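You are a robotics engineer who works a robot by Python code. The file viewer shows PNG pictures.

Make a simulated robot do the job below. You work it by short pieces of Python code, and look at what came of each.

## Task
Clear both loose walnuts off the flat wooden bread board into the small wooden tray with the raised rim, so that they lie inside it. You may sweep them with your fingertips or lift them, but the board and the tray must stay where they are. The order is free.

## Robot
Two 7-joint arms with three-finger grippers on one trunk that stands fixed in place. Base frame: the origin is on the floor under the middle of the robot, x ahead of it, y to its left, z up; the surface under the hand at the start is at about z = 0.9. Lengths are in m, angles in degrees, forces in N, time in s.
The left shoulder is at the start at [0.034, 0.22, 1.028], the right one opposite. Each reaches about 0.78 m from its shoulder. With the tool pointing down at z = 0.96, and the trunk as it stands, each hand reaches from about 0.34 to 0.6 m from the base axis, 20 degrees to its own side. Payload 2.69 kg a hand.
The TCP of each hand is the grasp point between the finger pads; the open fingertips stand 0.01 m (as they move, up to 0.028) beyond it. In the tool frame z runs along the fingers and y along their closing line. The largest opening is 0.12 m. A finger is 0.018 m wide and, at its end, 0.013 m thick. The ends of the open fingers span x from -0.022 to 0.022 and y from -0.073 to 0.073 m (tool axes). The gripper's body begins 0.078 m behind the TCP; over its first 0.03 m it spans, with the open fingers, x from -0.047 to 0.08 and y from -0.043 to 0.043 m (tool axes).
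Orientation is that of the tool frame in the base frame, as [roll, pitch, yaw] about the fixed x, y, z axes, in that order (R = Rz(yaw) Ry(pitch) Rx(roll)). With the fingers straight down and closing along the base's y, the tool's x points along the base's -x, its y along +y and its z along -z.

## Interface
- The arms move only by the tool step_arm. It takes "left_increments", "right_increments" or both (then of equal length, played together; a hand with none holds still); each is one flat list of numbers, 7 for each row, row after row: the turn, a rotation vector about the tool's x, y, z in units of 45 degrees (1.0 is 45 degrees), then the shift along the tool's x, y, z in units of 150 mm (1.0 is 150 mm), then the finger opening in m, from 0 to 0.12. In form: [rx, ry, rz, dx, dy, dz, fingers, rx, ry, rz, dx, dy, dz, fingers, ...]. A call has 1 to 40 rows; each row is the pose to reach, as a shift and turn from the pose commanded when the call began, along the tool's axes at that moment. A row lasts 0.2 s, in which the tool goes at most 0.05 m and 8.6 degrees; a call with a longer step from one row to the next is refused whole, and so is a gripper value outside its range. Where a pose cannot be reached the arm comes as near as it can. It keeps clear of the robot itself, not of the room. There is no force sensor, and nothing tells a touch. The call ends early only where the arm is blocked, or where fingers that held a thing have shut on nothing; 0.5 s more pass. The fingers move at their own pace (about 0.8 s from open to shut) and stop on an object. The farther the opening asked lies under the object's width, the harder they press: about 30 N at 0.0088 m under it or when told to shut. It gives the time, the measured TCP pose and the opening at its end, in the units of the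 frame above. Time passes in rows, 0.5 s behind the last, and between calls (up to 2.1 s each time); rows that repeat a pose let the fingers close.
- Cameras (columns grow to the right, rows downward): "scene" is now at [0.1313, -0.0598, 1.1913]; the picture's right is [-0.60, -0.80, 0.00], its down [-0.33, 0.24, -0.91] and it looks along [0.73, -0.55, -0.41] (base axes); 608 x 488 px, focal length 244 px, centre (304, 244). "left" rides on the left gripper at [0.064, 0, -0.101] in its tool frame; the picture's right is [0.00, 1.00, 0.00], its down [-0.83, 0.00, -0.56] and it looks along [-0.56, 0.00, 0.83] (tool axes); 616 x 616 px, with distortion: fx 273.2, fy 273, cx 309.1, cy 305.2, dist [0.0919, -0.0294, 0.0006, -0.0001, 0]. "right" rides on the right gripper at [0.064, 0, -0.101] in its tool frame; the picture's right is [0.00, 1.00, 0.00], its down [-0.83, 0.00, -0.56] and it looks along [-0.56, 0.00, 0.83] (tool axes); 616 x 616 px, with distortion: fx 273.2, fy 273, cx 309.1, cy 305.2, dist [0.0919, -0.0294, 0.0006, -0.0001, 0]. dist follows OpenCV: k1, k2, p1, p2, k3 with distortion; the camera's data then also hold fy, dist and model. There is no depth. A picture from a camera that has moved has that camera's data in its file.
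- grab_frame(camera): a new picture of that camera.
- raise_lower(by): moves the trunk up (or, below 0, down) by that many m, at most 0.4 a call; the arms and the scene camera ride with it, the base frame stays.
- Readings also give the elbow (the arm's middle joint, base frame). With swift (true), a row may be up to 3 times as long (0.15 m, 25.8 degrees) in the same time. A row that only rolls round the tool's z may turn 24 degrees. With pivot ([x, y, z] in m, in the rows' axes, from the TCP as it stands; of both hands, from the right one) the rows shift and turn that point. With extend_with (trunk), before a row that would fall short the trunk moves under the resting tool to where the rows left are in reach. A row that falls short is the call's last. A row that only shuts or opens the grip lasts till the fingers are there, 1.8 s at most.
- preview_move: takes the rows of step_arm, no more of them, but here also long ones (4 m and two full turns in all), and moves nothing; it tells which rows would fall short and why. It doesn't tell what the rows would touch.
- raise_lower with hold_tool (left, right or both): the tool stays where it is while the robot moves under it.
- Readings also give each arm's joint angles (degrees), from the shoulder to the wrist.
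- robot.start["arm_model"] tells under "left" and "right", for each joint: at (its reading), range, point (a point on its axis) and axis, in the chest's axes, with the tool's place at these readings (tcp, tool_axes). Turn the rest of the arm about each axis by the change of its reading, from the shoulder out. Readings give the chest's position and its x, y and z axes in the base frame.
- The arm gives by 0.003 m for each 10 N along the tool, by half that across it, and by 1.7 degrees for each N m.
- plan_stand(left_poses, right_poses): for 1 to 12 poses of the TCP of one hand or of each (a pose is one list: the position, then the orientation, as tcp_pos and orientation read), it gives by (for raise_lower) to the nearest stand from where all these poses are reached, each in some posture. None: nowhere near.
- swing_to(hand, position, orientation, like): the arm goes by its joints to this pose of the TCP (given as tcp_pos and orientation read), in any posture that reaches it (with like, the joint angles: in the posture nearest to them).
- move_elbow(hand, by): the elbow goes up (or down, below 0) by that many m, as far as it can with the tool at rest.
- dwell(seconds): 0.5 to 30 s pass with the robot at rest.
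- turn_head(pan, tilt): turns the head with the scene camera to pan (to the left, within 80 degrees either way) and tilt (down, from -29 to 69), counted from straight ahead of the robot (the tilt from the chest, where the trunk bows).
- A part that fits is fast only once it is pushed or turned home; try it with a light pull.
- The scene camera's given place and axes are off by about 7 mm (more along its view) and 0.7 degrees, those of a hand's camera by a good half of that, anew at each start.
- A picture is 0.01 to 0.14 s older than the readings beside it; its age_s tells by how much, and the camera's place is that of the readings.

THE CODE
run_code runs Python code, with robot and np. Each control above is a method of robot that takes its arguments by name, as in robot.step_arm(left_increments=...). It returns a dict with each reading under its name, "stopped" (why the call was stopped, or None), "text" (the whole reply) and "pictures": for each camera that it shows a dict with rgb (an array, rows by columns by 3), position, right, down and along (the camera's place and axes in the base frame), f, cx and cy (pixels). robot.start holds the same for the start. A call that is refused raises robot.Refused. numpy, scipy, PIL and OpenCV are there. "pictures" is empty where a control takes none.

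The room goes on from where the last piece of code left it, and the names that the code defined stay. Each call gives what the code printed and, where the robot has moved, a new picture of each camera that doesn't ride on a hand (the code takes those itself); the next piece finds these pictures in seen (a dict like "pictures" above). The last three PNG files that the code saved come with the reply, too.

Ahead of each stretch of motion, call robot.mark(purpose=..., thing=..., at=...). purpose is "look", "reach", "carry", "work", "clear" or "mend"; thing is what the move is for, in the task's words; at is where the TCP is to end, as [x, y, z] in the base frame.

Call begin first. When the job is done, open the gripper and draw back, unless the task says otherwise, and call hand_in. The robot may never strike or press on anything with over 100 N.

Request:
begin()

```text
The code runs in /workdir/runs/start0.
time: 0.0
left_tcp_pos: [0.2795, -0.0233, 1.1132]
left_orientation: [-179.9, -0.1, 180.0]
left_gripper_width: 0.12
left_joint angles: [169.6, 5.9, 77.1, 81.3, -30.0, -96.2, 71.5]
left_elbow: [0.1849, 0.2241, 1.2815]
right_tcp_pos: [0.3276, -0.3407, 1.1895]
right_orientation: [-180.0, 0.1, 179.9]
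right_gripper_width: 0.1199
right_joint angles: [169.6, -17.6, -75.0, 68.2, 36.7, -115.2, -55.3]
right_elbow: [0.1798, -0.1563, 1.2758]
trunk travel left (down, up): [-0.393, 0.045]
chest position: [0.0157, -0.0013, 1.0346]
chest axes: [[0.9461, -0.0004, -0.3237], [0.0004, 1.0, 0.0], [0.3237, -0.0001, 0.9461]]
head pan, tilt: [-36.8, 24.1]
at 0 s; pictures: scene
```

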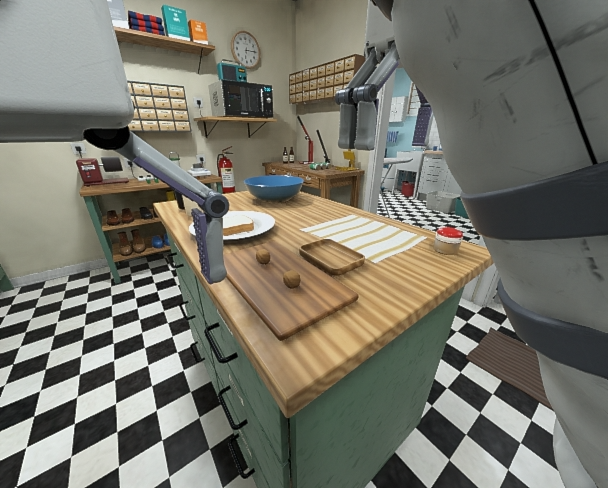

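```python
from PIL import Image
import cv2
print(robot.start.keys())
print(robot.start['text'])
P={}
for c in ['scene','left','right']:
    r=robot.grab_frame(camera=c)
    P[c]=r['pictures'][c]
    print(c,{k:v for k,v in P[c].items() if k!='rgb'})
def up(p,name,box=None,s=2):
    im=Image.fromarray(p['rgb'])
    if box: im=im.crop(box)
    im=im.resize((im.width*s,im.height*s),Image.BICUBIC); im.save(name)
up(P['scene'],'s.png',(190,180,430,360),5)
up(P['left'],'l.png');up(P['right'],'r.png')
print(robot.start['arm_model'])
```

```text
dict_keys(['stopped', 'text', 'time', 'left_tcp_pos', 'left_orientation', 'left_gripper_width', 'left_joint angles', 'left_elbow', 'right_tcp_pos', 'right_orientation', 'right_gripper_width', 'right_joint angles', 'right_elbow', 'trunk travel left (down, up)', 'chest position', 'chest axes', 'head pan, tilt', 'pictures', 'arm_model'])
time: 0.0
left_tcp_pos: [0.2795, -0.0233, 1.1132]
left_orientation: [-179.9, -0.1, 180.0]
left_gripper_width: 0.12
left_joint angles: [169.6, 5.9, 77.1, 81.3, -30.0, -96.2, 71.5]
left_elbow: [0.1849, 0.2241, 1.2815]
right_tcp_pos: [0.3276, -0.3407, 1.1895]
right_orientation: [-180.0, 0.1, 179.9]
right_gripper_width: 0.1199
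right_joint angles: [169.6, -17.6, -75.0, 68.2, 36.7, -115.2, -55.3]
right_elbow: [0.1798, -0.1563, 1.2758]
trunk travel left (down, up): [-0.393, 0.045]
chest position: [0.0157, -0.0013, 1.0346]
chest axes: [[0.9461, -0.0004, -0.3237], [0.0004, 1.0, 0.0], [0.3237, -0.0001, 0.9461]]
head pan, tilt: [-36.8, 24.1]
scene {'position': array([ 0.1313, -0.0598,  1.1913]), 'right': array([-0.5987, -0.801 ,  0.    ]), 'down': array([-0.3274,  0.2447, -0.9127]), 'along': array([ 0.731 , -0.5464, -0.4087]), 'f': 244.1, 'cx': 304.0, 'cy': 244.0, 'age_s': 0.037}
left {'position': array([ 0.2165, -0.0236,  1.2151]), 'right': array([ 4.7e-03,  1.0e+00, -7.0e-04]), 'down': array([ 0.8303, -0.0035,  0.5573]), 'along': array([ 0.5573, -0.0031, -0.8303]), 'f': 273.2, 'cx': 309.1, 'cy': 305.2, 'fy': 273.0, 'dist': array([ 0.0919, -0.0294,  0.0006, -0.0001,  0.    ]), 'model': 'radial', 'age_s': 0.036}
right {'position': array([ 0.2627, -0.3407,  1.2885]), 'right': array([-0.0037,  1.    , -0.003 ]), 'down': array([0.8299, 0.0047, 0.5581]), 'along': array([ 5.581e-01, -4.000e-04, -8.299e-01]), 'f': 273.2, 'cx': 309.1, 'cy': 305.2, 'fy': 273.0, 'dist': array([ 0.0919, -0.0294,  0.0006, -0.0001,  0.    ]), 'model': 'radial', 'age_s': 0.027}
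{'left': {'at': [169.6, 5.94, 77.07, 81.32, -30.03, -96.24, 71.54], 'range': [[-66.0, 170.0], [-23.0, 147.0], [-147.0, 147.0], [2.0, 144.0], [-164.0, 164.0], [-115.0, 115.0], [-172.0, 172.0]], 'point': [[0.02, 0.1542, 0.0], [0.02, 0.2202, 0.0], [0.0357, 0.2293, 0.0855], [0.0791, 0.2229, 0.2865], [0.1057, 0.1488, 0.3314], [0.1537, -0.0235, 0.369], [0.1715, -0.0235, 0.317]], 'axis': [[0.0, -1.0, 0.0], [-0.9836, 0.0, 0.1806], [-0.1796, -0.1035, -0.9783], [0.9545, 0.2225, -0.1988], [-0.2626, 0.9427, -0.2058], [-0.8972, -0.317, -0.3075], [-0.3245, 0.0008, 0.9459]], 'slides': [False, False, False, False, False, False, False], 'tcp': [0.2252, -0.0236, 0.1605], 'tool_axes': [[-0.9459, -0.0004, -0.3245], [-0.0001, 1.0, -0.0009], [0.3245, -0.0008, -0.9459]]}, 'right': {'at': [169.6, -17.56, -75.05, 68.19, 36.73, -115.16, -55.28], 'range': [[-66.0, 170.0], [-23.0, 147.0], [-147.0, 147.0], [2.0, 144.0], [-164.0, 164.0], [-115.0, 115.0], [-172.0, 172.0]], 'point': [[0.02, -0.1542, 0.0], [0.02, -0.2202, 0.0], [0.035, -0.1939, 0.0819], [0.0788, -0.1584, 0.2799], [0.1101, -0.2047, 0.3511], [0.1737, -0.3406, 0.4556], [0.1916, -0.3407, 0.4036]], 'axis': [[0.0, -1.0, 0.0], [0.9836, 0.0, -0.1805], [0.1721, 0.3017, 0.9377], [0.9362, 0.246, -0.2509], [0.3484, -0.7431, 0.5714], [-0.7778, -0.5694, -0.2663], [0.3254, -0.0023, -0.9456]], 'slides': [False, False, False, False, False, False, False], 'tcp': [0.2454, -0.3411, 0.2472], 'tool_axes': [[-0.9456, 0.0003, -0.3254], [0.001, 1.0, -0.002], [0.3254, -0.0023, -0.9456]]}}
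at 0 s; pictures: s.png, l.png, r.png
```

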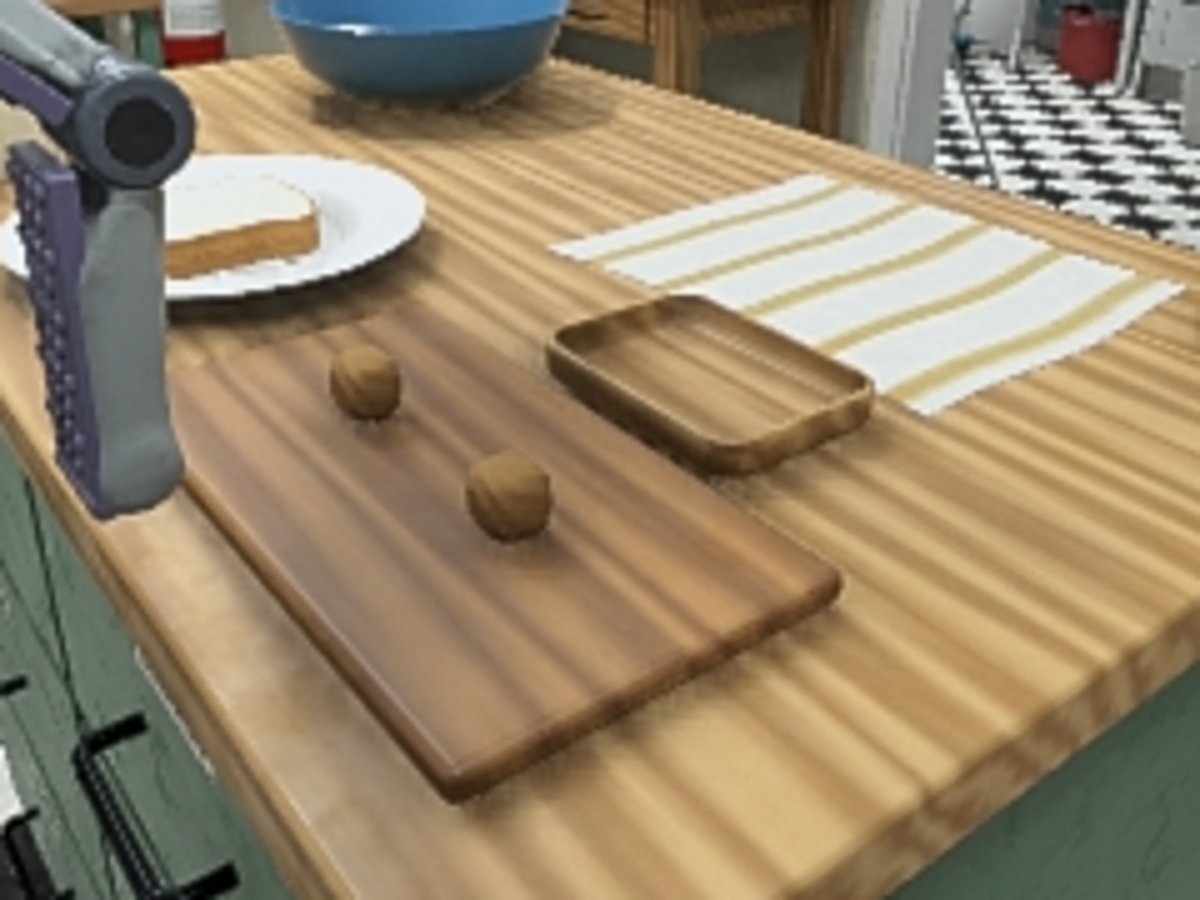

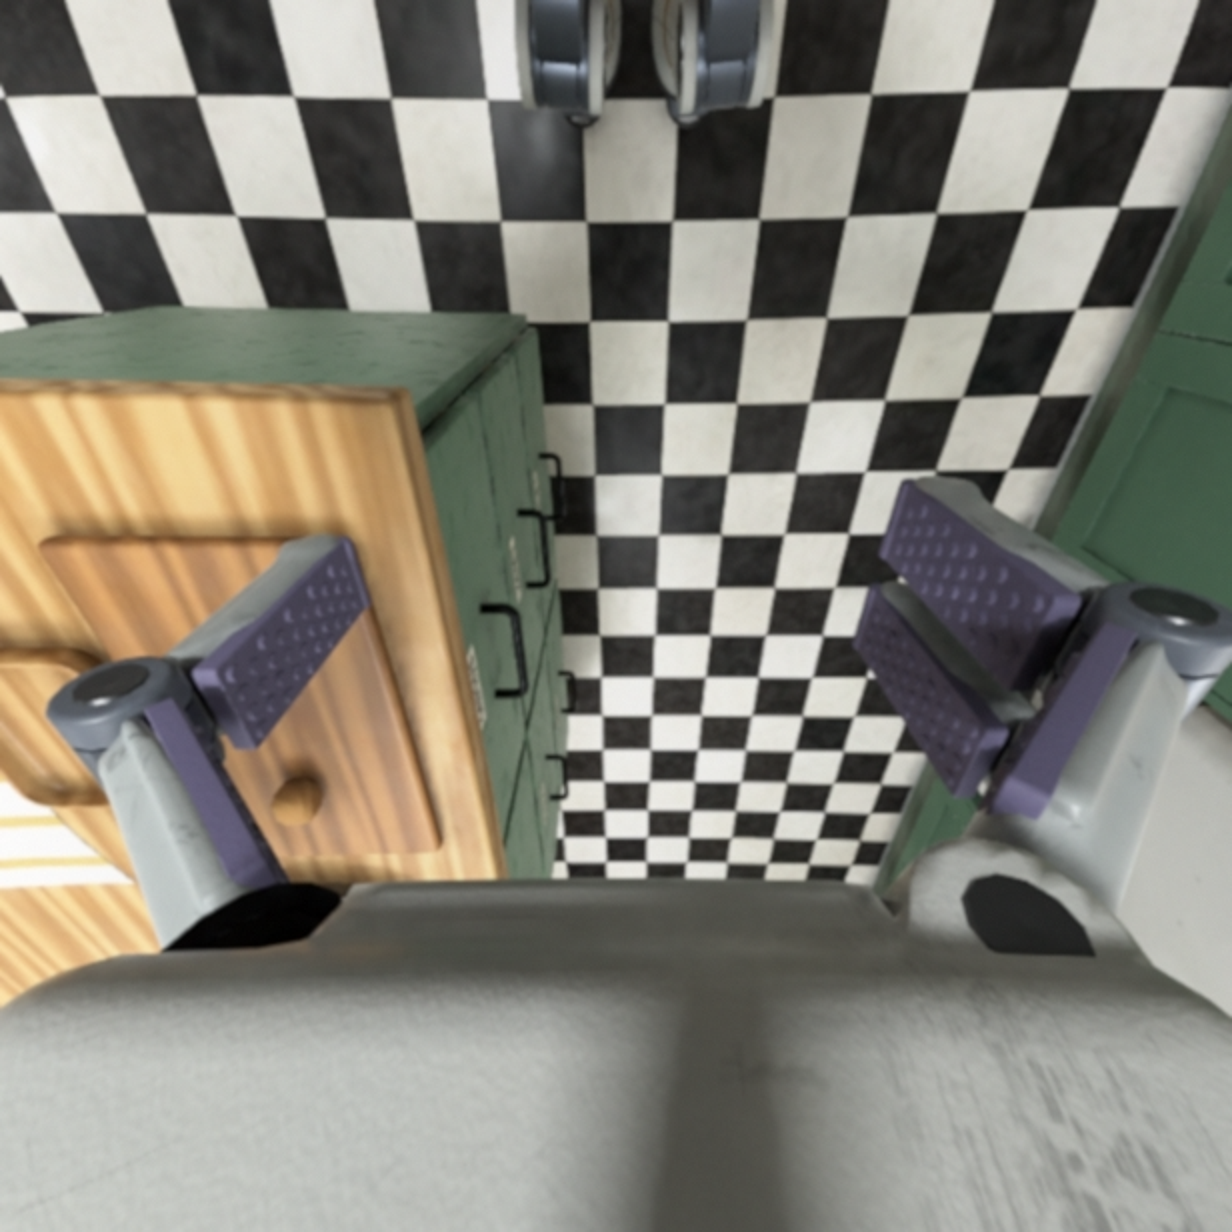

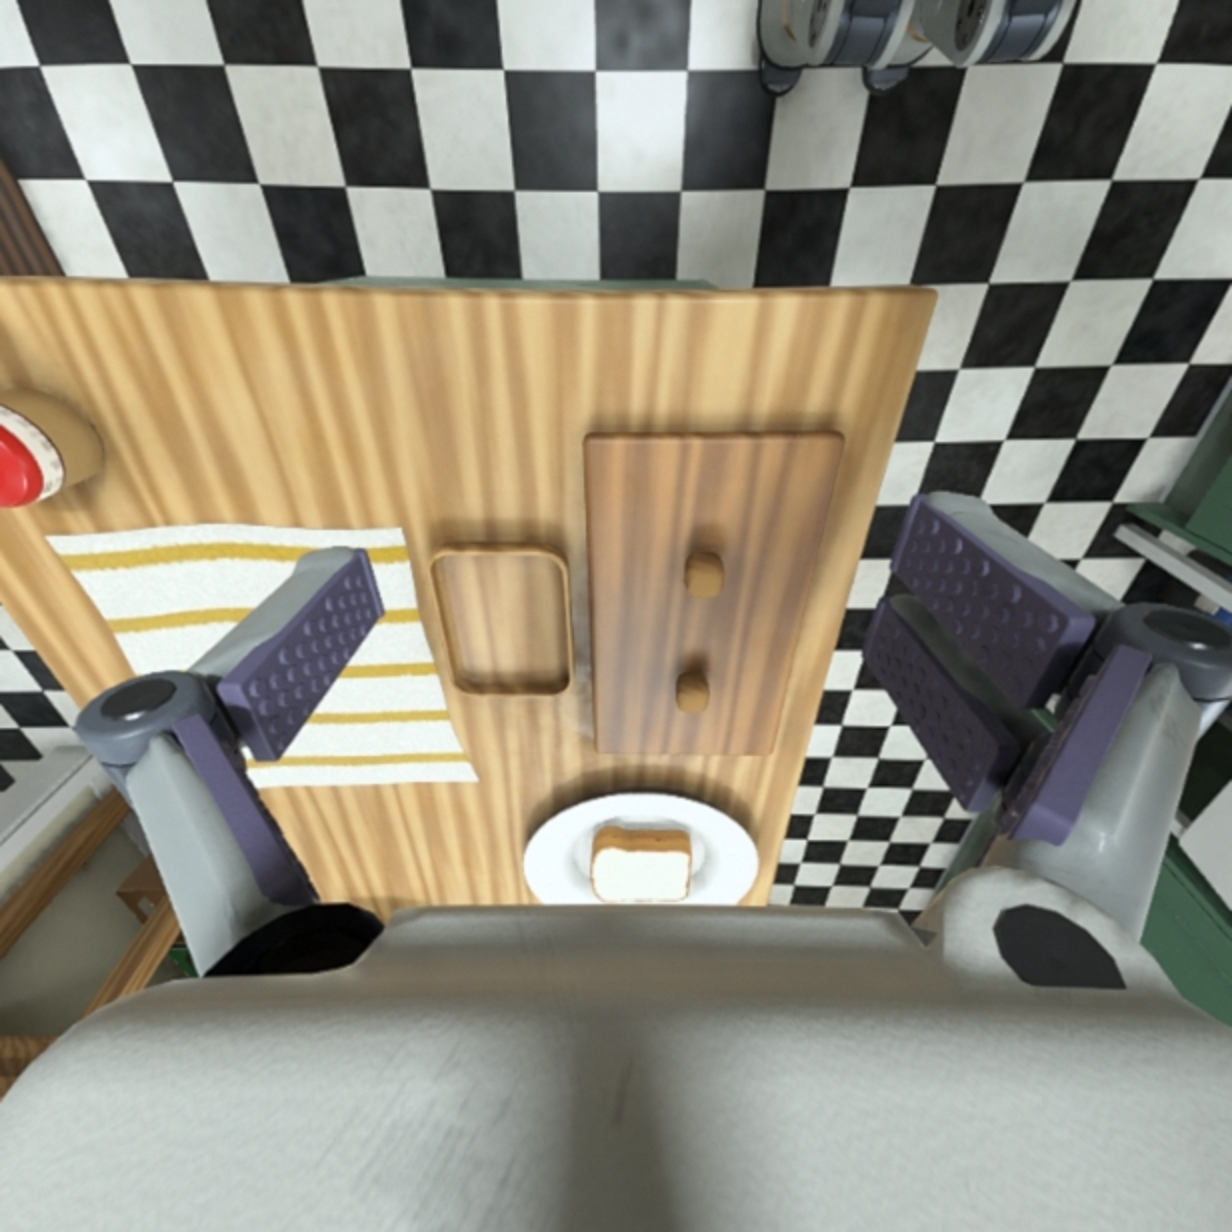

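```python
def ray(p,u,v):
    if 'dist' in p:
        K=np.array([[p['f'],0,p['cx']],[0,p['fy'],p['cy']],[0,0,1]])
        x,y=cv2.undistortPoints(np.array([[[u,v]]],float),K,np.array(p['dist']))[0,0]
    else:
        x=(u-p['cx'])/p['f'];y=(v-p['cy'])/p['f']
    d=x*p['right']+y*p['down']+p['along']
    return np.array(p['position']),d/np.linalg.norm(d)
def tri(*obs):
    A=np.zeros((3,3));b=np.zeros(3);rs=[ray(*o) for o in obs]
    for o,d in rs:
        M=np.eye(3)-np.outer(d,d);A+=M;b+=M@o
    X=np.linalg.solve(A,b)
    return X.round(4),[round(float(np.linalg.norm(np.cross(X-o,d))),4) for o,d in rs]
def atz(p,u,v,z):
    o,d=ray(p,u,v);return (o+d*(z-o[2])/d[2]).round(4)
def proj(p,X):
    d=np.array(X)-p['position'];c=np.array([d@p['right'],d@p['down'],d@p['along']])
    if 'dist' in p:
        K=np.array([[p['f'],0,p['cx']],[0,p['fy'],p['cy']],[0,0,1]])
        return cv2.projectPoints(c[None],np.zeros(3),np.zeros(3),K,np.array(p['dist']))[0][0,0]
    return np.array([p['cx']+p['f']*c[0]/c[2],p['cy']+p['f']*c[1]/c[2]])
S=lambda u,v:(P['scene'],190+u/5-.5,180+v/5-.5)
Rr=lambda u,v:(P['right'],u/2-.5,v/2-.5)
L=lambda u,v:(P['left'],u/2-.5,v/2-.5)
print('w1',tri(S(508,497),Rr(704,574)))
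print('w2',tri(S(365,383),Rr(692,692)),tri(S(365,383),Rr(692,692),L(296,802)))
print('board near left',tri(S(452,778),Rr(843,435)))
print('board near right',tri(S(840,573),Rr(586,436),L(40,542)))
print('board far left',tri(Rr(773,753),L(440,850)))
print('table corner',tri((P['scene'],287,404),Rr(937,291),L(408,392)))
up(P['right'],'r.png',(200,200,440,400),5)
up(P['scene'],'s.png',(240,225,380,305),9)
```

```text
w1 (array([ 0.4642, -0.2785,  0.9399]), [0.0006, 0.0006])
w2 (array([ 0.5786, -0.2785,  0.9418]), [0.0009, 0.0009]) (array([ 0.5821, -0.2779,  0.9371]), [0.0038, 0.0004, 0.0039])
board near left (array([ 0.3703, -0.1951,  0.9222]), [0.0008, 0.0008])
board near right (array([ 0.371 , -0.3629,  0.917 ]), [0.0046, 0.0007, 0.005])
board far left (array([ 0.6813, -0.1891,  0.9134]), [0.0008, 0.0008])
table corner (array([ 0.292 , -0.1491,  0.893 ]), [0.0086, 0.0017, 0.0095])
at 0 s; pictures: r.png, s.png
```

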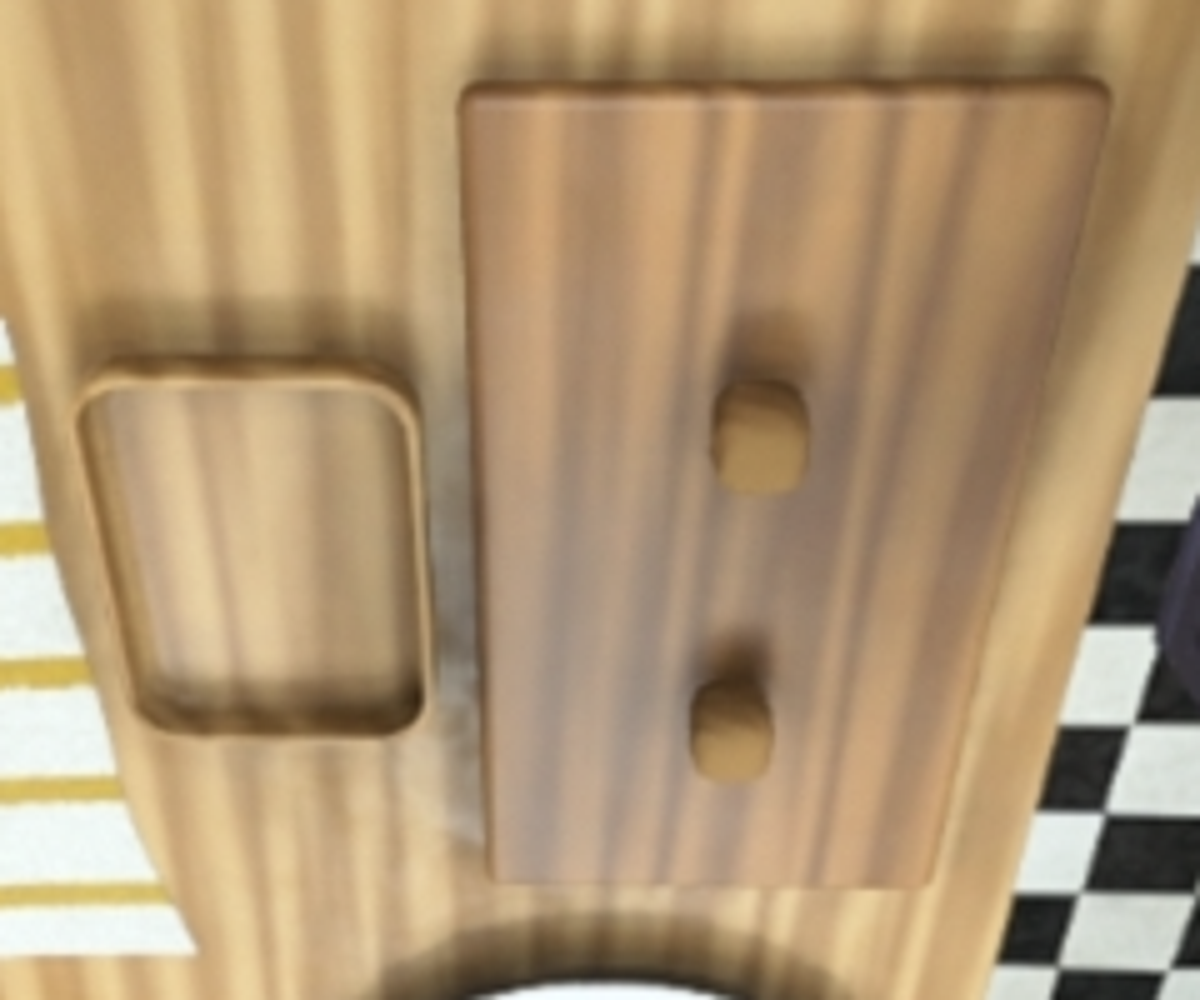

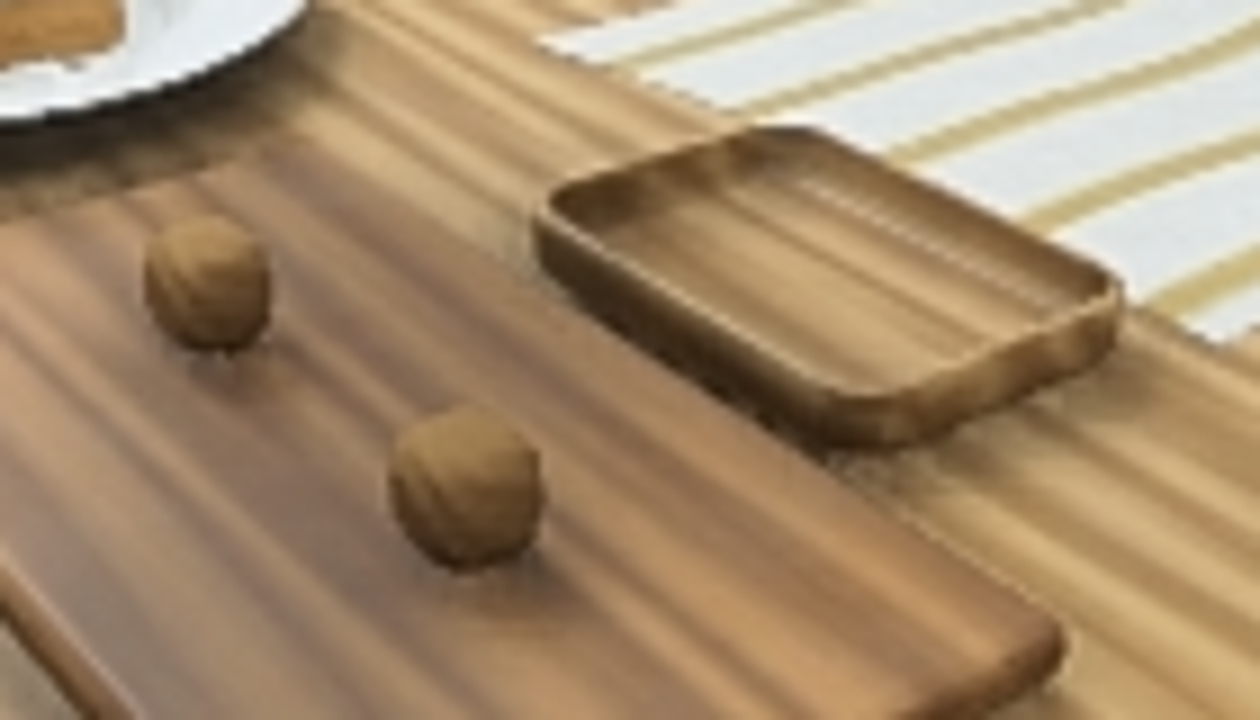

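```python
S9=lambda u,v:(P['scene'],240+u/9-.5,225+v/9-.5)
R5=lambda u,v:(P['right'],200+u/5-.5,200+v/5-.5)
print('tray near-left',tri(S9(860,402),R5(400,390)))
print('tray near-right',tri(S9(1120,290),R5(92,385)))
print('tray far-right',tri(S9(790,127),R5(148,725)))
print('tray far-left',tri(S9(540,208),R5(420,725)))
print('towel corner',tri(S9(1225,345),Rr(402,529)),tri(S9(538,40),Rr(478,780)))
for uv in [(250,372),(280,737),(105,560),(422,560)]:
    print(atz(*R5(*uv),0.925))
print(atz(*R5(760,437),0.937),atz(*R5(732,730),0.937))
from scipy.spatial.transform import Rotation as Rot
def Rm(o): return Rot.from_euler('xyz',o,degrees=True)
print(robot.plan_stand(right_poses=[[0.464,-0.278,0.937,180,0,180],[0.58,-0.278,0.937,180,0,180],[0.485,-0.425,0.925,180,0,180],[0.55,-0.425,0.925,180,0,180],[0.55,-0.425,1.0,180,0,180]])['text'])
def rows_for(cur_p,cur_R,poses):
    out=[]
    for p,R,g in poses:
        rv=(cur_R.inv()*R).as_rotvec(degrees=True)/45
        d=cur_R.inv().apply(np.array(p)-cur_p)/0.15
        out+= [float(x) for x in list(rv)+list(d)+[g]]
    return out
cp=np.array(robot.start['right_tcp_pos']);cR=Rm(robot.start['right_orientation'])
D=Rm([180,0,180])
r=robot.preview_move(right_increments=rows_for(cp,cR,[([0.464,-0.278,1.0],D,.06),([0.464,-0.278,0.94],D,.06),([0.464,-0.278,1.0],D,.06),([0.485,-0.425,1.0],D,.06),([0.485,-0.425,0.93],D,.06),([0.58,-0.278,1.0],D,.06),([0.58,-0.278,.94],D,.06),([0.55,-0.425,1.0],D,.06),([0.55,-0.425,.93],D,.06)]))
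print(r['text'])
```

```text
tray near-left (array([ 0.4553, -0.3849,  0.929 ]), [0.0001, 0.0001])
tray near-right (array([ 0.4524, -0.4735,  0.9329]), [0.0, 0.0])
tray far-right (array([ 0.5848, -0.4783,  0.9324]), [0.0002, 0.0002])
tray far-left (array([ 0.5856, -0.3851,  0.9312]), [0.0001, 0.0001])
towel corner (array([ 0.4411, -0.5031,  0.9126]), [0.0014, 0.0014]) (array([ 0.7208, -0.483 ,  0.9178]), [0.0013, 0.0013])
[ 0.4517 -0.4294  0.925 ]
[ 0.597  -0.4358  0.925 ]
[ 0.5202 -0.4839  0.925 ]
[ 0.5197 -0.3818  0.925 ]
[ 0.4661 -0.2783  0.937 ] [ 0.582  -0.2775  0.937 ]
by: None
right hand would fall short: row 6, 7, 8, 9 (row 6: the arm is stretched; short by 0.036 m and 0.0 degrees; no clear posture reaches the last pose from here; it does with the tool turned by [0.0, -15.0, 0.0] degrees about the base axes; with extend_with the robot looks for a place from which the rows are in reach)
at 0 s; pictures: scene
```

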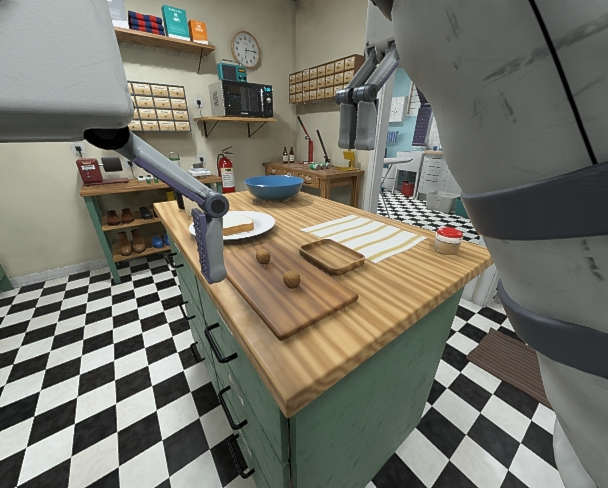

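```python
def T(t,yaw=0): return Rot.from_euler('z',yaw,degrees=True)*Rot.from_euler('y',-t,degrees=True)*D
for t in [8,12,15,18,22]:
    R=T(t); a=R.apply([0,0,1])
    w1=np.array([0.465,-0.278,0.939])-a*0.02; w2=np.array([0.58,-0.278,0.939])-a*0.02
    p1=np.array([0.545,-0.431,0.932])-a*0.02; p2=np.array([0.49,-0.431,0.932])-a*0.02
    u=np.array([0,0,0.055])
    seq=[w1-a*0.07,w1,w1+u,p1+u,p1,p1+u,w2+u,w2,w2+u,p2+u,p2,p2-a*0.12]
    print(t,a.round(2),robot.preview_move(right_increments=rows_for(cp,cR,[(p,R,.06) for p in seq]))['text'])
```

```text
8 [ 0.14  0.   -0.99] every row is in reach
12 [ 0.21  0.   -0.98] right hand would fall short: row 1 (row 1: joint 1, 2 at its end (1 is at the shoulder); short by 0.116 m and 7.0 degrees; another posture of the arm reaches the last pose; with extend_with the robot looks for a place from which the rows are in reach)
15 [ 0.26  0.   -0.97] right hand would fall short: row 1, 2, 3 (row 1: the arm would meet the robot's body; short by 0.149 m and 11.0 degrees; another posture of the arm reaches the last pose; with extend_with the robot looks for a place from which the rows are in reach)
18 [ 0.31  0.   -0.95] right hand would fall short: row 1, 2, 3, 4 (row 1: the arm would meet the robot's body; short by 0.156 m and 14.0 degrees; another posture of the arm reaches the last pose; with extend_with the robot looks for a place from which the rows are in reach)
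22 [ 0.37  0.   -0.93] right hand would fall short: row 1, 2, 3, 4 (row 1: the arm would meet the robot's body; short by 0.164 m and 17.0 degrees; another posture of the arm reaches the last pose; with extend_with the robot looks for a place from which the rows are in reach)
at 0 s; pictures: scene
```

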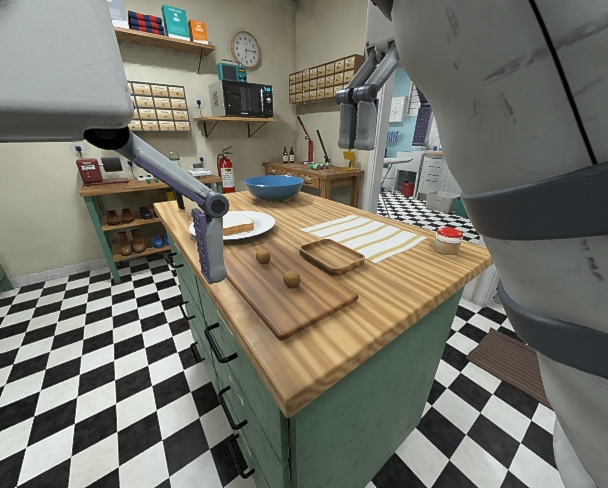

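```python
from scipy.spatial.transform import Slerp
from scipy.interpolate import CubicSpline
cmd={'p':cp.copy(),'R':cR,'g':0.12}
def bez(ctrl,s):
    c=[np.array(x,float) for x in ctrl]
    while len(c)>1: c=[(1-s)*a+s*b for a,b in zip(c[:-1],c[1:])]
    return c[0]
def path(ctrl,R0,R1,g0,g1,n,rpow=1.0):
    ss=np.linspace(0,1,400);pts=np.array([bez(ctrl,s) for s in ss])
    Ls=np.r_[0,np.cumsum(np.linalg.norm(np.diff(pts,axis=0),axis=1))];Ls/=Ls[-1]
    sl=Slerp([0,1],Rot.concatenate([R0,R1]));out=[]
    for i in range(1,n+1):
        t=i/n;e=0.35*t+0.65*(3*t*t-2*t**3);e=min(e,1)
        out.append((bez(ctrl,np.interp(e,Ls,ss)),sl(e**rpow),g0+(g1-g0)*e))
    return out
def pv(poses):
    ps=np.array([cmd['p']]+[p for p,_,_ in poses])
    print('max step',np.linalg.norm(np.diff(ps,axis=0),axis=1).max().round(4))
    t=robot.preview_move(right_increments=rows_for(cmd['p'],cmd['R'],poses))['text'];print(t);return 'every row' in t
def go(poses):
    r=robot.step_arm(right_increments=rows_for(cmd['p'],cmd['R'],poses))
    cmd['p'],cmd['R'],cmd['g']=np.array(poses[-1][0]),poses[-1][1],poses[-1][2]
    print(r['stopped'],{k:r[k] for k in r if k.startswith('right') or k=='time'},'cmd',cmd['p'].round(4))
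    return r
R8=T(8);a8=R8.apply([0,0,1])
pre1=np.array([0.465,-0.278,0.939])-a8*0.085
A1=path([cp,cp+[0.09,0.03,-0.04],pre1-a8*0.06,pre1],cR,R8,0.12,0.06,9,1.5)
pv(A1)
```

```text
max step 0.0335
every row is in reach
at 0 s; pictures: scene
```

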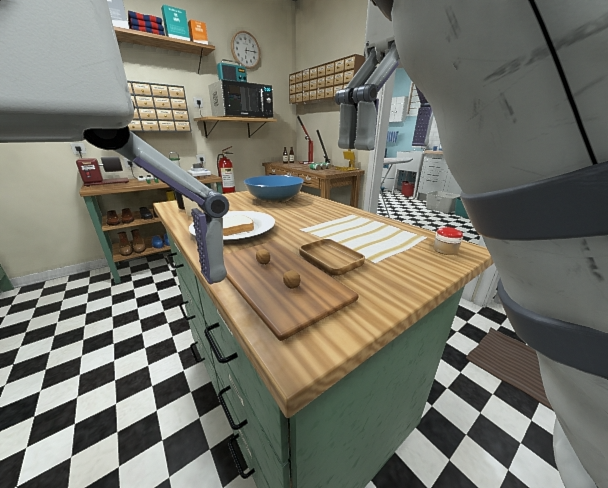

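```python
robot.mark(purpose='reach',thing='near walnut',at=[float(x) for x in pre1])
r=go(A1)
Q={c:robot.grab_frame(camera=c)['pictures'][c] for c in ['scene','right','left']}
up(Q['right'],'r.png');up(Q['scene'],'s.png',(190,160,430,340),5);up(Q['left'],'l.png',(0,220,280,500),4)
print(proj(Q['right'],[0.465,-0.278,0.939])*2,proj(Q['right'],[0.58,-0.278,0.939])*2)
```

```text
None {'time': 2.4, 'right_tcp_pos': [0.4521, -0.2781, 1.0219], 'right_orientation': [-179.8, 8.2, -179.9], 'right_gripper_width': 0.0595, 'right_joint angles': [166.2, -23.7, -44.7, 87.6, 43.8, -77.1, -40.1], 'right_elbow': [0.1993, -0.1212, 1.2483], "right joints allow a turn about the tool's z of": [210.0, -130.0]} cmd [ 0.4532 -0.278   1.0232]
[619.5159953  476.68599516] [617.52891891 690.98103105]
at 2 s; pictures: scene, r.png, s.png, l.png
```

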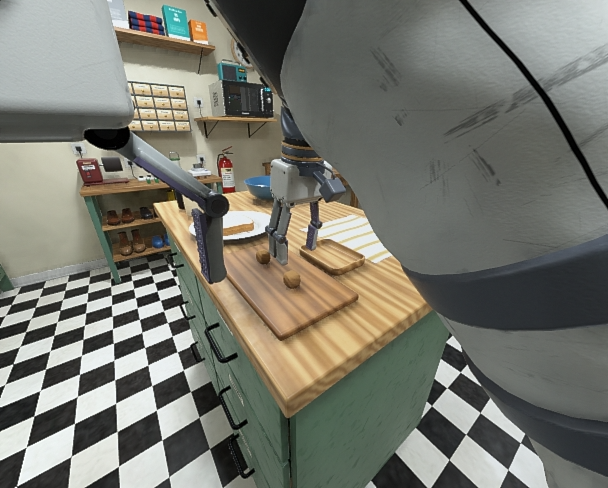

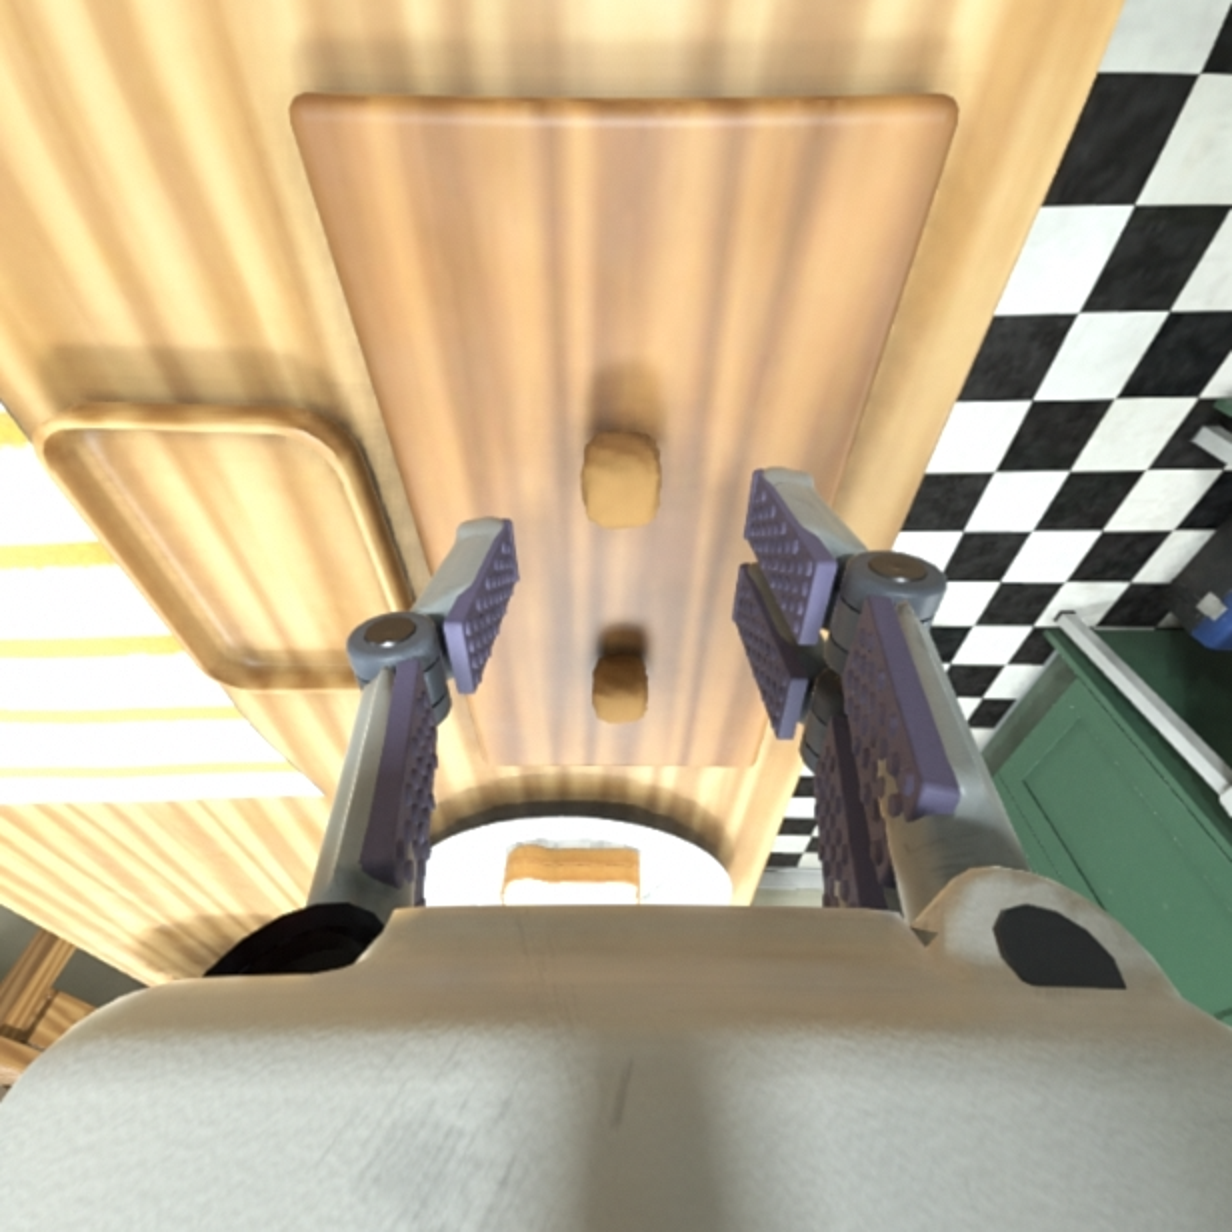

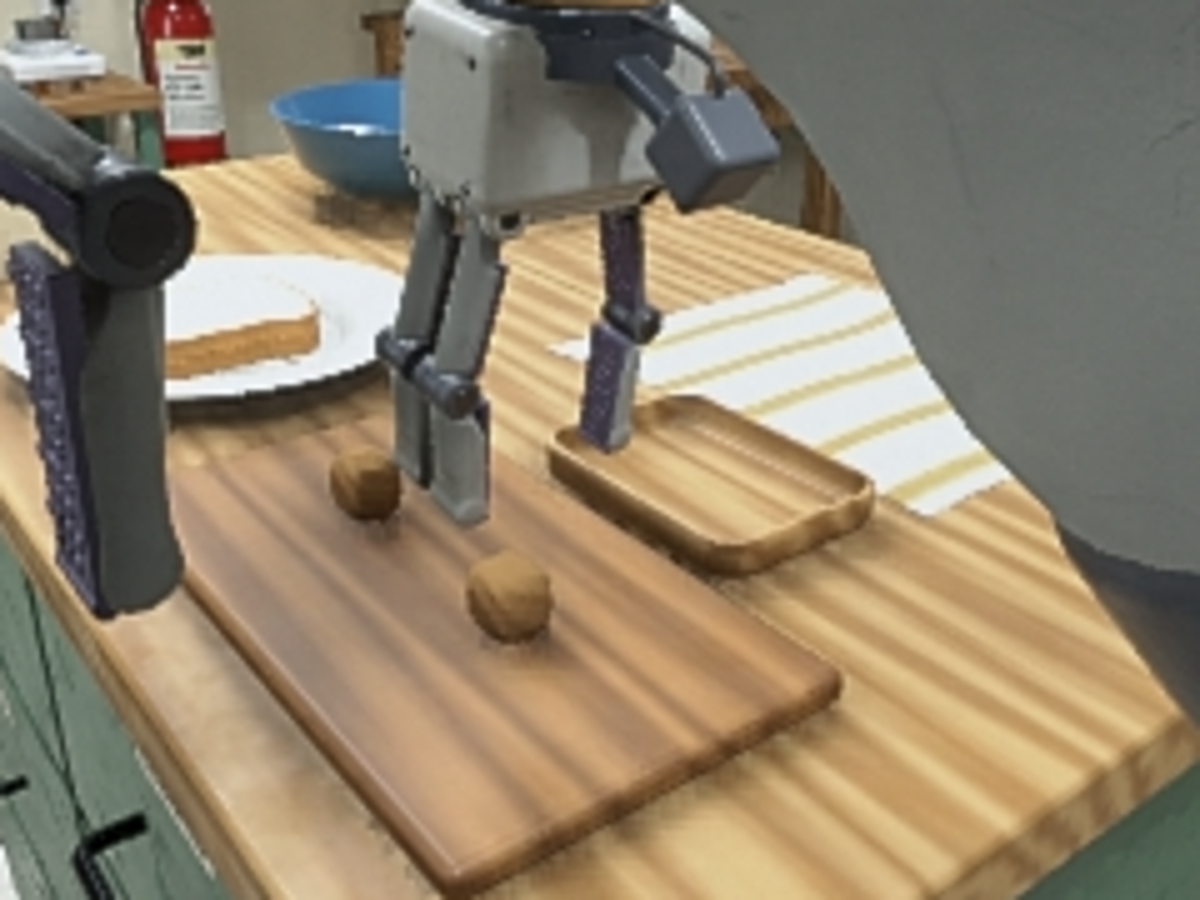

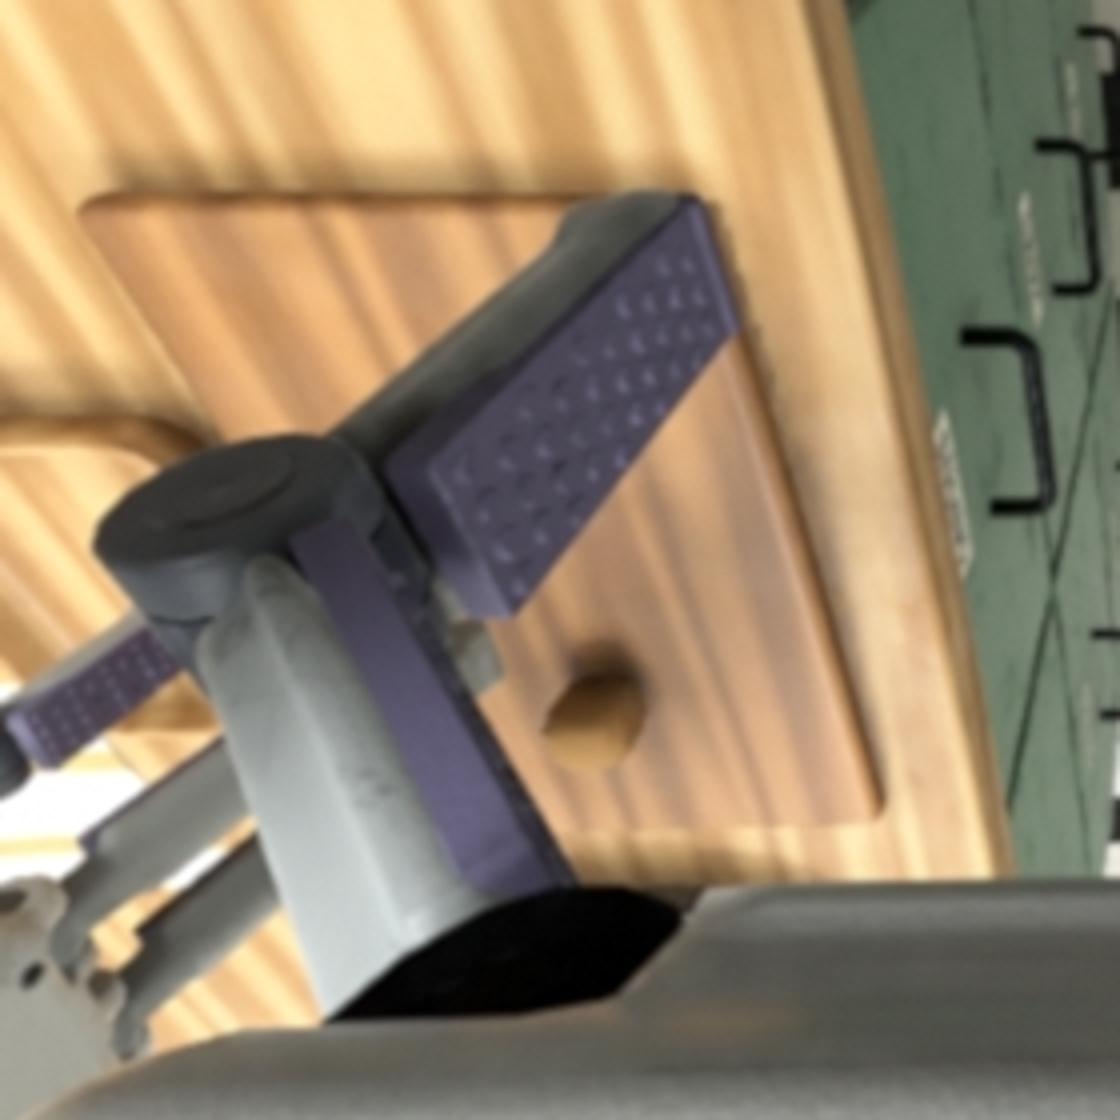

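```python
R2=lambda u,v:(Q['right'],u/2-.5,v/2-.5)
S2=lambda u,v:(Q['scene'],190+u/5-.5,160+v/5-.5)
print('w1',tri(R5(760,437),R2(621,479)),tri(R5(760,437),R2(621,479),S9(466,489)))
print('w2',tri(R5(732,730),R2(620,688)),tri(R5(732,730),R2(620,688),S9(208,284)))
print('board NL',tri(R5(1104,90),R2(950,104)),'NR',tri(R5(465,92),R2(297,104)))
print('board FL',tri(R5(930,886),R2(753,765)),'FR',tri(R5(492,882),R2(484,764)))
print('tray NL',tri(R5(400,390),R2(325,430)),'NR',tri(R5(92,385),R2(48,425)),'FR',tri(R5(148,725),R2(222,682)))
tp=np.array(r['right_tcp_pos']);tR=Rm(r['right_orientation'])
def tool(X): return tR.inv().apply(np.array(X)-tp).round(4)
X=tri(R2(510,520),S2(610,452));print('single tip near',X,tool(X[0]))
X=tri(R2(519,577),S2(580,440));print('single tip far',X,tool(X[0]))
X=tri(R2(755,471),S2(489,516));print('double tip near',X,tool(X[0]))
# ray to planes y=+-0.03 in the tool frame
for uv,y in [((510,520),-.0298),((519,577),-.0298),((755,471),.0298),((745,535),.0298),((741,566),.0298),((733,617),.0298)]:
    o,d=ray(*R2(*uv));o=tool(o);d=tR.inv().apply(d);print(uv,(o+d*(y-o[1])/d[1]).round(4),(o+d*(0.026-o[2])/d[2]).round(4))
print({k:v for k,v in Q['right'].items() if k!='rgb'})
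```

```text
w1 (array([ 0.4679, -0.2778,  0.9341]), [0.0002, 0.0002]) (array([ 0.4645, -0.2784,  0.9403]), [0.0005, 0.0006, 0.0001])
w2 (array([ 0.5866, -0.2769,  0.9314]), [0.0005, 0.0005]) (array([ 0.5765, -0.2778,  0.9421]), [0.0009, 0.0021, 0.0015])
board NL (array([ 0.3749, -0.1906,  0.9057]), [0.0007, 0.0007]) NR (array([ 0.3755, -0.3647,  0.9054]), [0.0006, 0.0006])
board FL (array([ 0.6897, -0.1883,  0.9084]), [0.0009, 0.0009]) FR (array([ 0.6829, -0.363 ,  0.9139]), [0.0009, 0.0009])
tray NL (array([ 0.4625, -0.3866,  0.9137]), [0.0008, 0.0008]) NR (array([ 0.4621, -0.4803,  0.9148]), [0.0001, 0.0001]) FR (array([ 0.5991, -0.4846,  0.9163]), [0.0, 0.0])
single tip near (array([ 0.4389, -0.3041,  1.0047]), [0.0017, 0.0017]) [ 0.0156 -0.0259  0.0152]
single tip far (array([ 0.4566, -0.3043,  1.0029]), [0.0017, 0.0017]) [-0.0017 -0.0261  0.0195]
double tip near (array([ 0.4304, -0.2487,  1.    ]), [0.0002, 0.0002]) [0.0246 0.0295 0.0185]
(510, 520) [ 0.0036 -0.0298  0.0384] [ 0.0093 -0.0272  0.026 ]
(519, 577) [-0.0161 -0.0298  0.0416] [-0.007  -0.0266  0.026 ]
(755, 471) [0.0242 0.0298 0.0194] [0.0218 0.0315 0.026 ]
(745, 535) [0.0086 0.0298 0.0195] [0.0055 0.0315 0.026 ]
(741, 566) [0.0005 0.0298 0.0189] [-0.0034  0.0316  0.026 ]
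(733, 617) [-0.0149  0.0298  0.0193] [-0.0195  0.0315  0.026 ]
{'position': array([ 0.3725, -0.2785,  1.111 ]), 'right': array([-0.0068,  1.    , -0.0034]), 'down': array([0.7435, 0.0073, 0.6687]), 'along': array([ 0.6687,  0.002 , -0.7435]), 'f': 273.2, 'cx': 309.1, 'cy': 305.2, 'fy': 273.0, 'dist': array([ 0.0919, -0.0294,  0.0006, -0.0001,  0.    ]), 'model': 'radial', 'age_s': 0.045}
at 2 s; pictures: none, as the robot has not moved
```

```python
up(P['right'],'a.png',(140,230,500,360),4)
up(Q['right'],'b.png',(210,200,430,380),6)
up(Q['scene'],'c.png',(250,215,370,345),9)
for nm,p in [('Pr',P['right']),('Qr',Q['right']),('Pl',P['left']),('Ps',P['scene'])]:
    print(nm,p['position'])
for uv in [(512,70),(596,71),(689,70),(516,187),(598,190),(683,190),(765,190),(850,188)]:
    print(atz(*Rr(*uv),0))
for uv in [(589,220),(675,219),(590,322),(669,321),(593,405)]:
    print(atz(*L(*uv),0))
```

```text
Pr [ 0.2627 -0.3407  1.2885]
Qr [ 0.3725 -0.2785  1.111 ]
Pl [ 0.2165 -0.0236  1.2151]
Ps [ 0.1313 -0.0598  1.1913]
[ 0.0539 -0.5218  0.    ]
[ 0.0538 -0.3835  0.    ]
[ 0.0525 -0.2302  0.    ]
[ 0.2007 -0.532   0.    ]
[ 0.2032 -0.3833  0.    ]
[ 0.203  -0.2285  0.    ]
[ 0.2042 -0.0799  0.    ]
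[0.2037 0.0724 0.    ]
[ 0.1991 -0.0775  0.    ]
[0.1987 0.0741 0.    ]
[ 0.3537 -0.0817  0.    ]
[0.3529 0.0717 0.    ]
[ 0.5053 -0.0811  0.    ]
at 2 s; pictures: a.png, b.png, c.png
```

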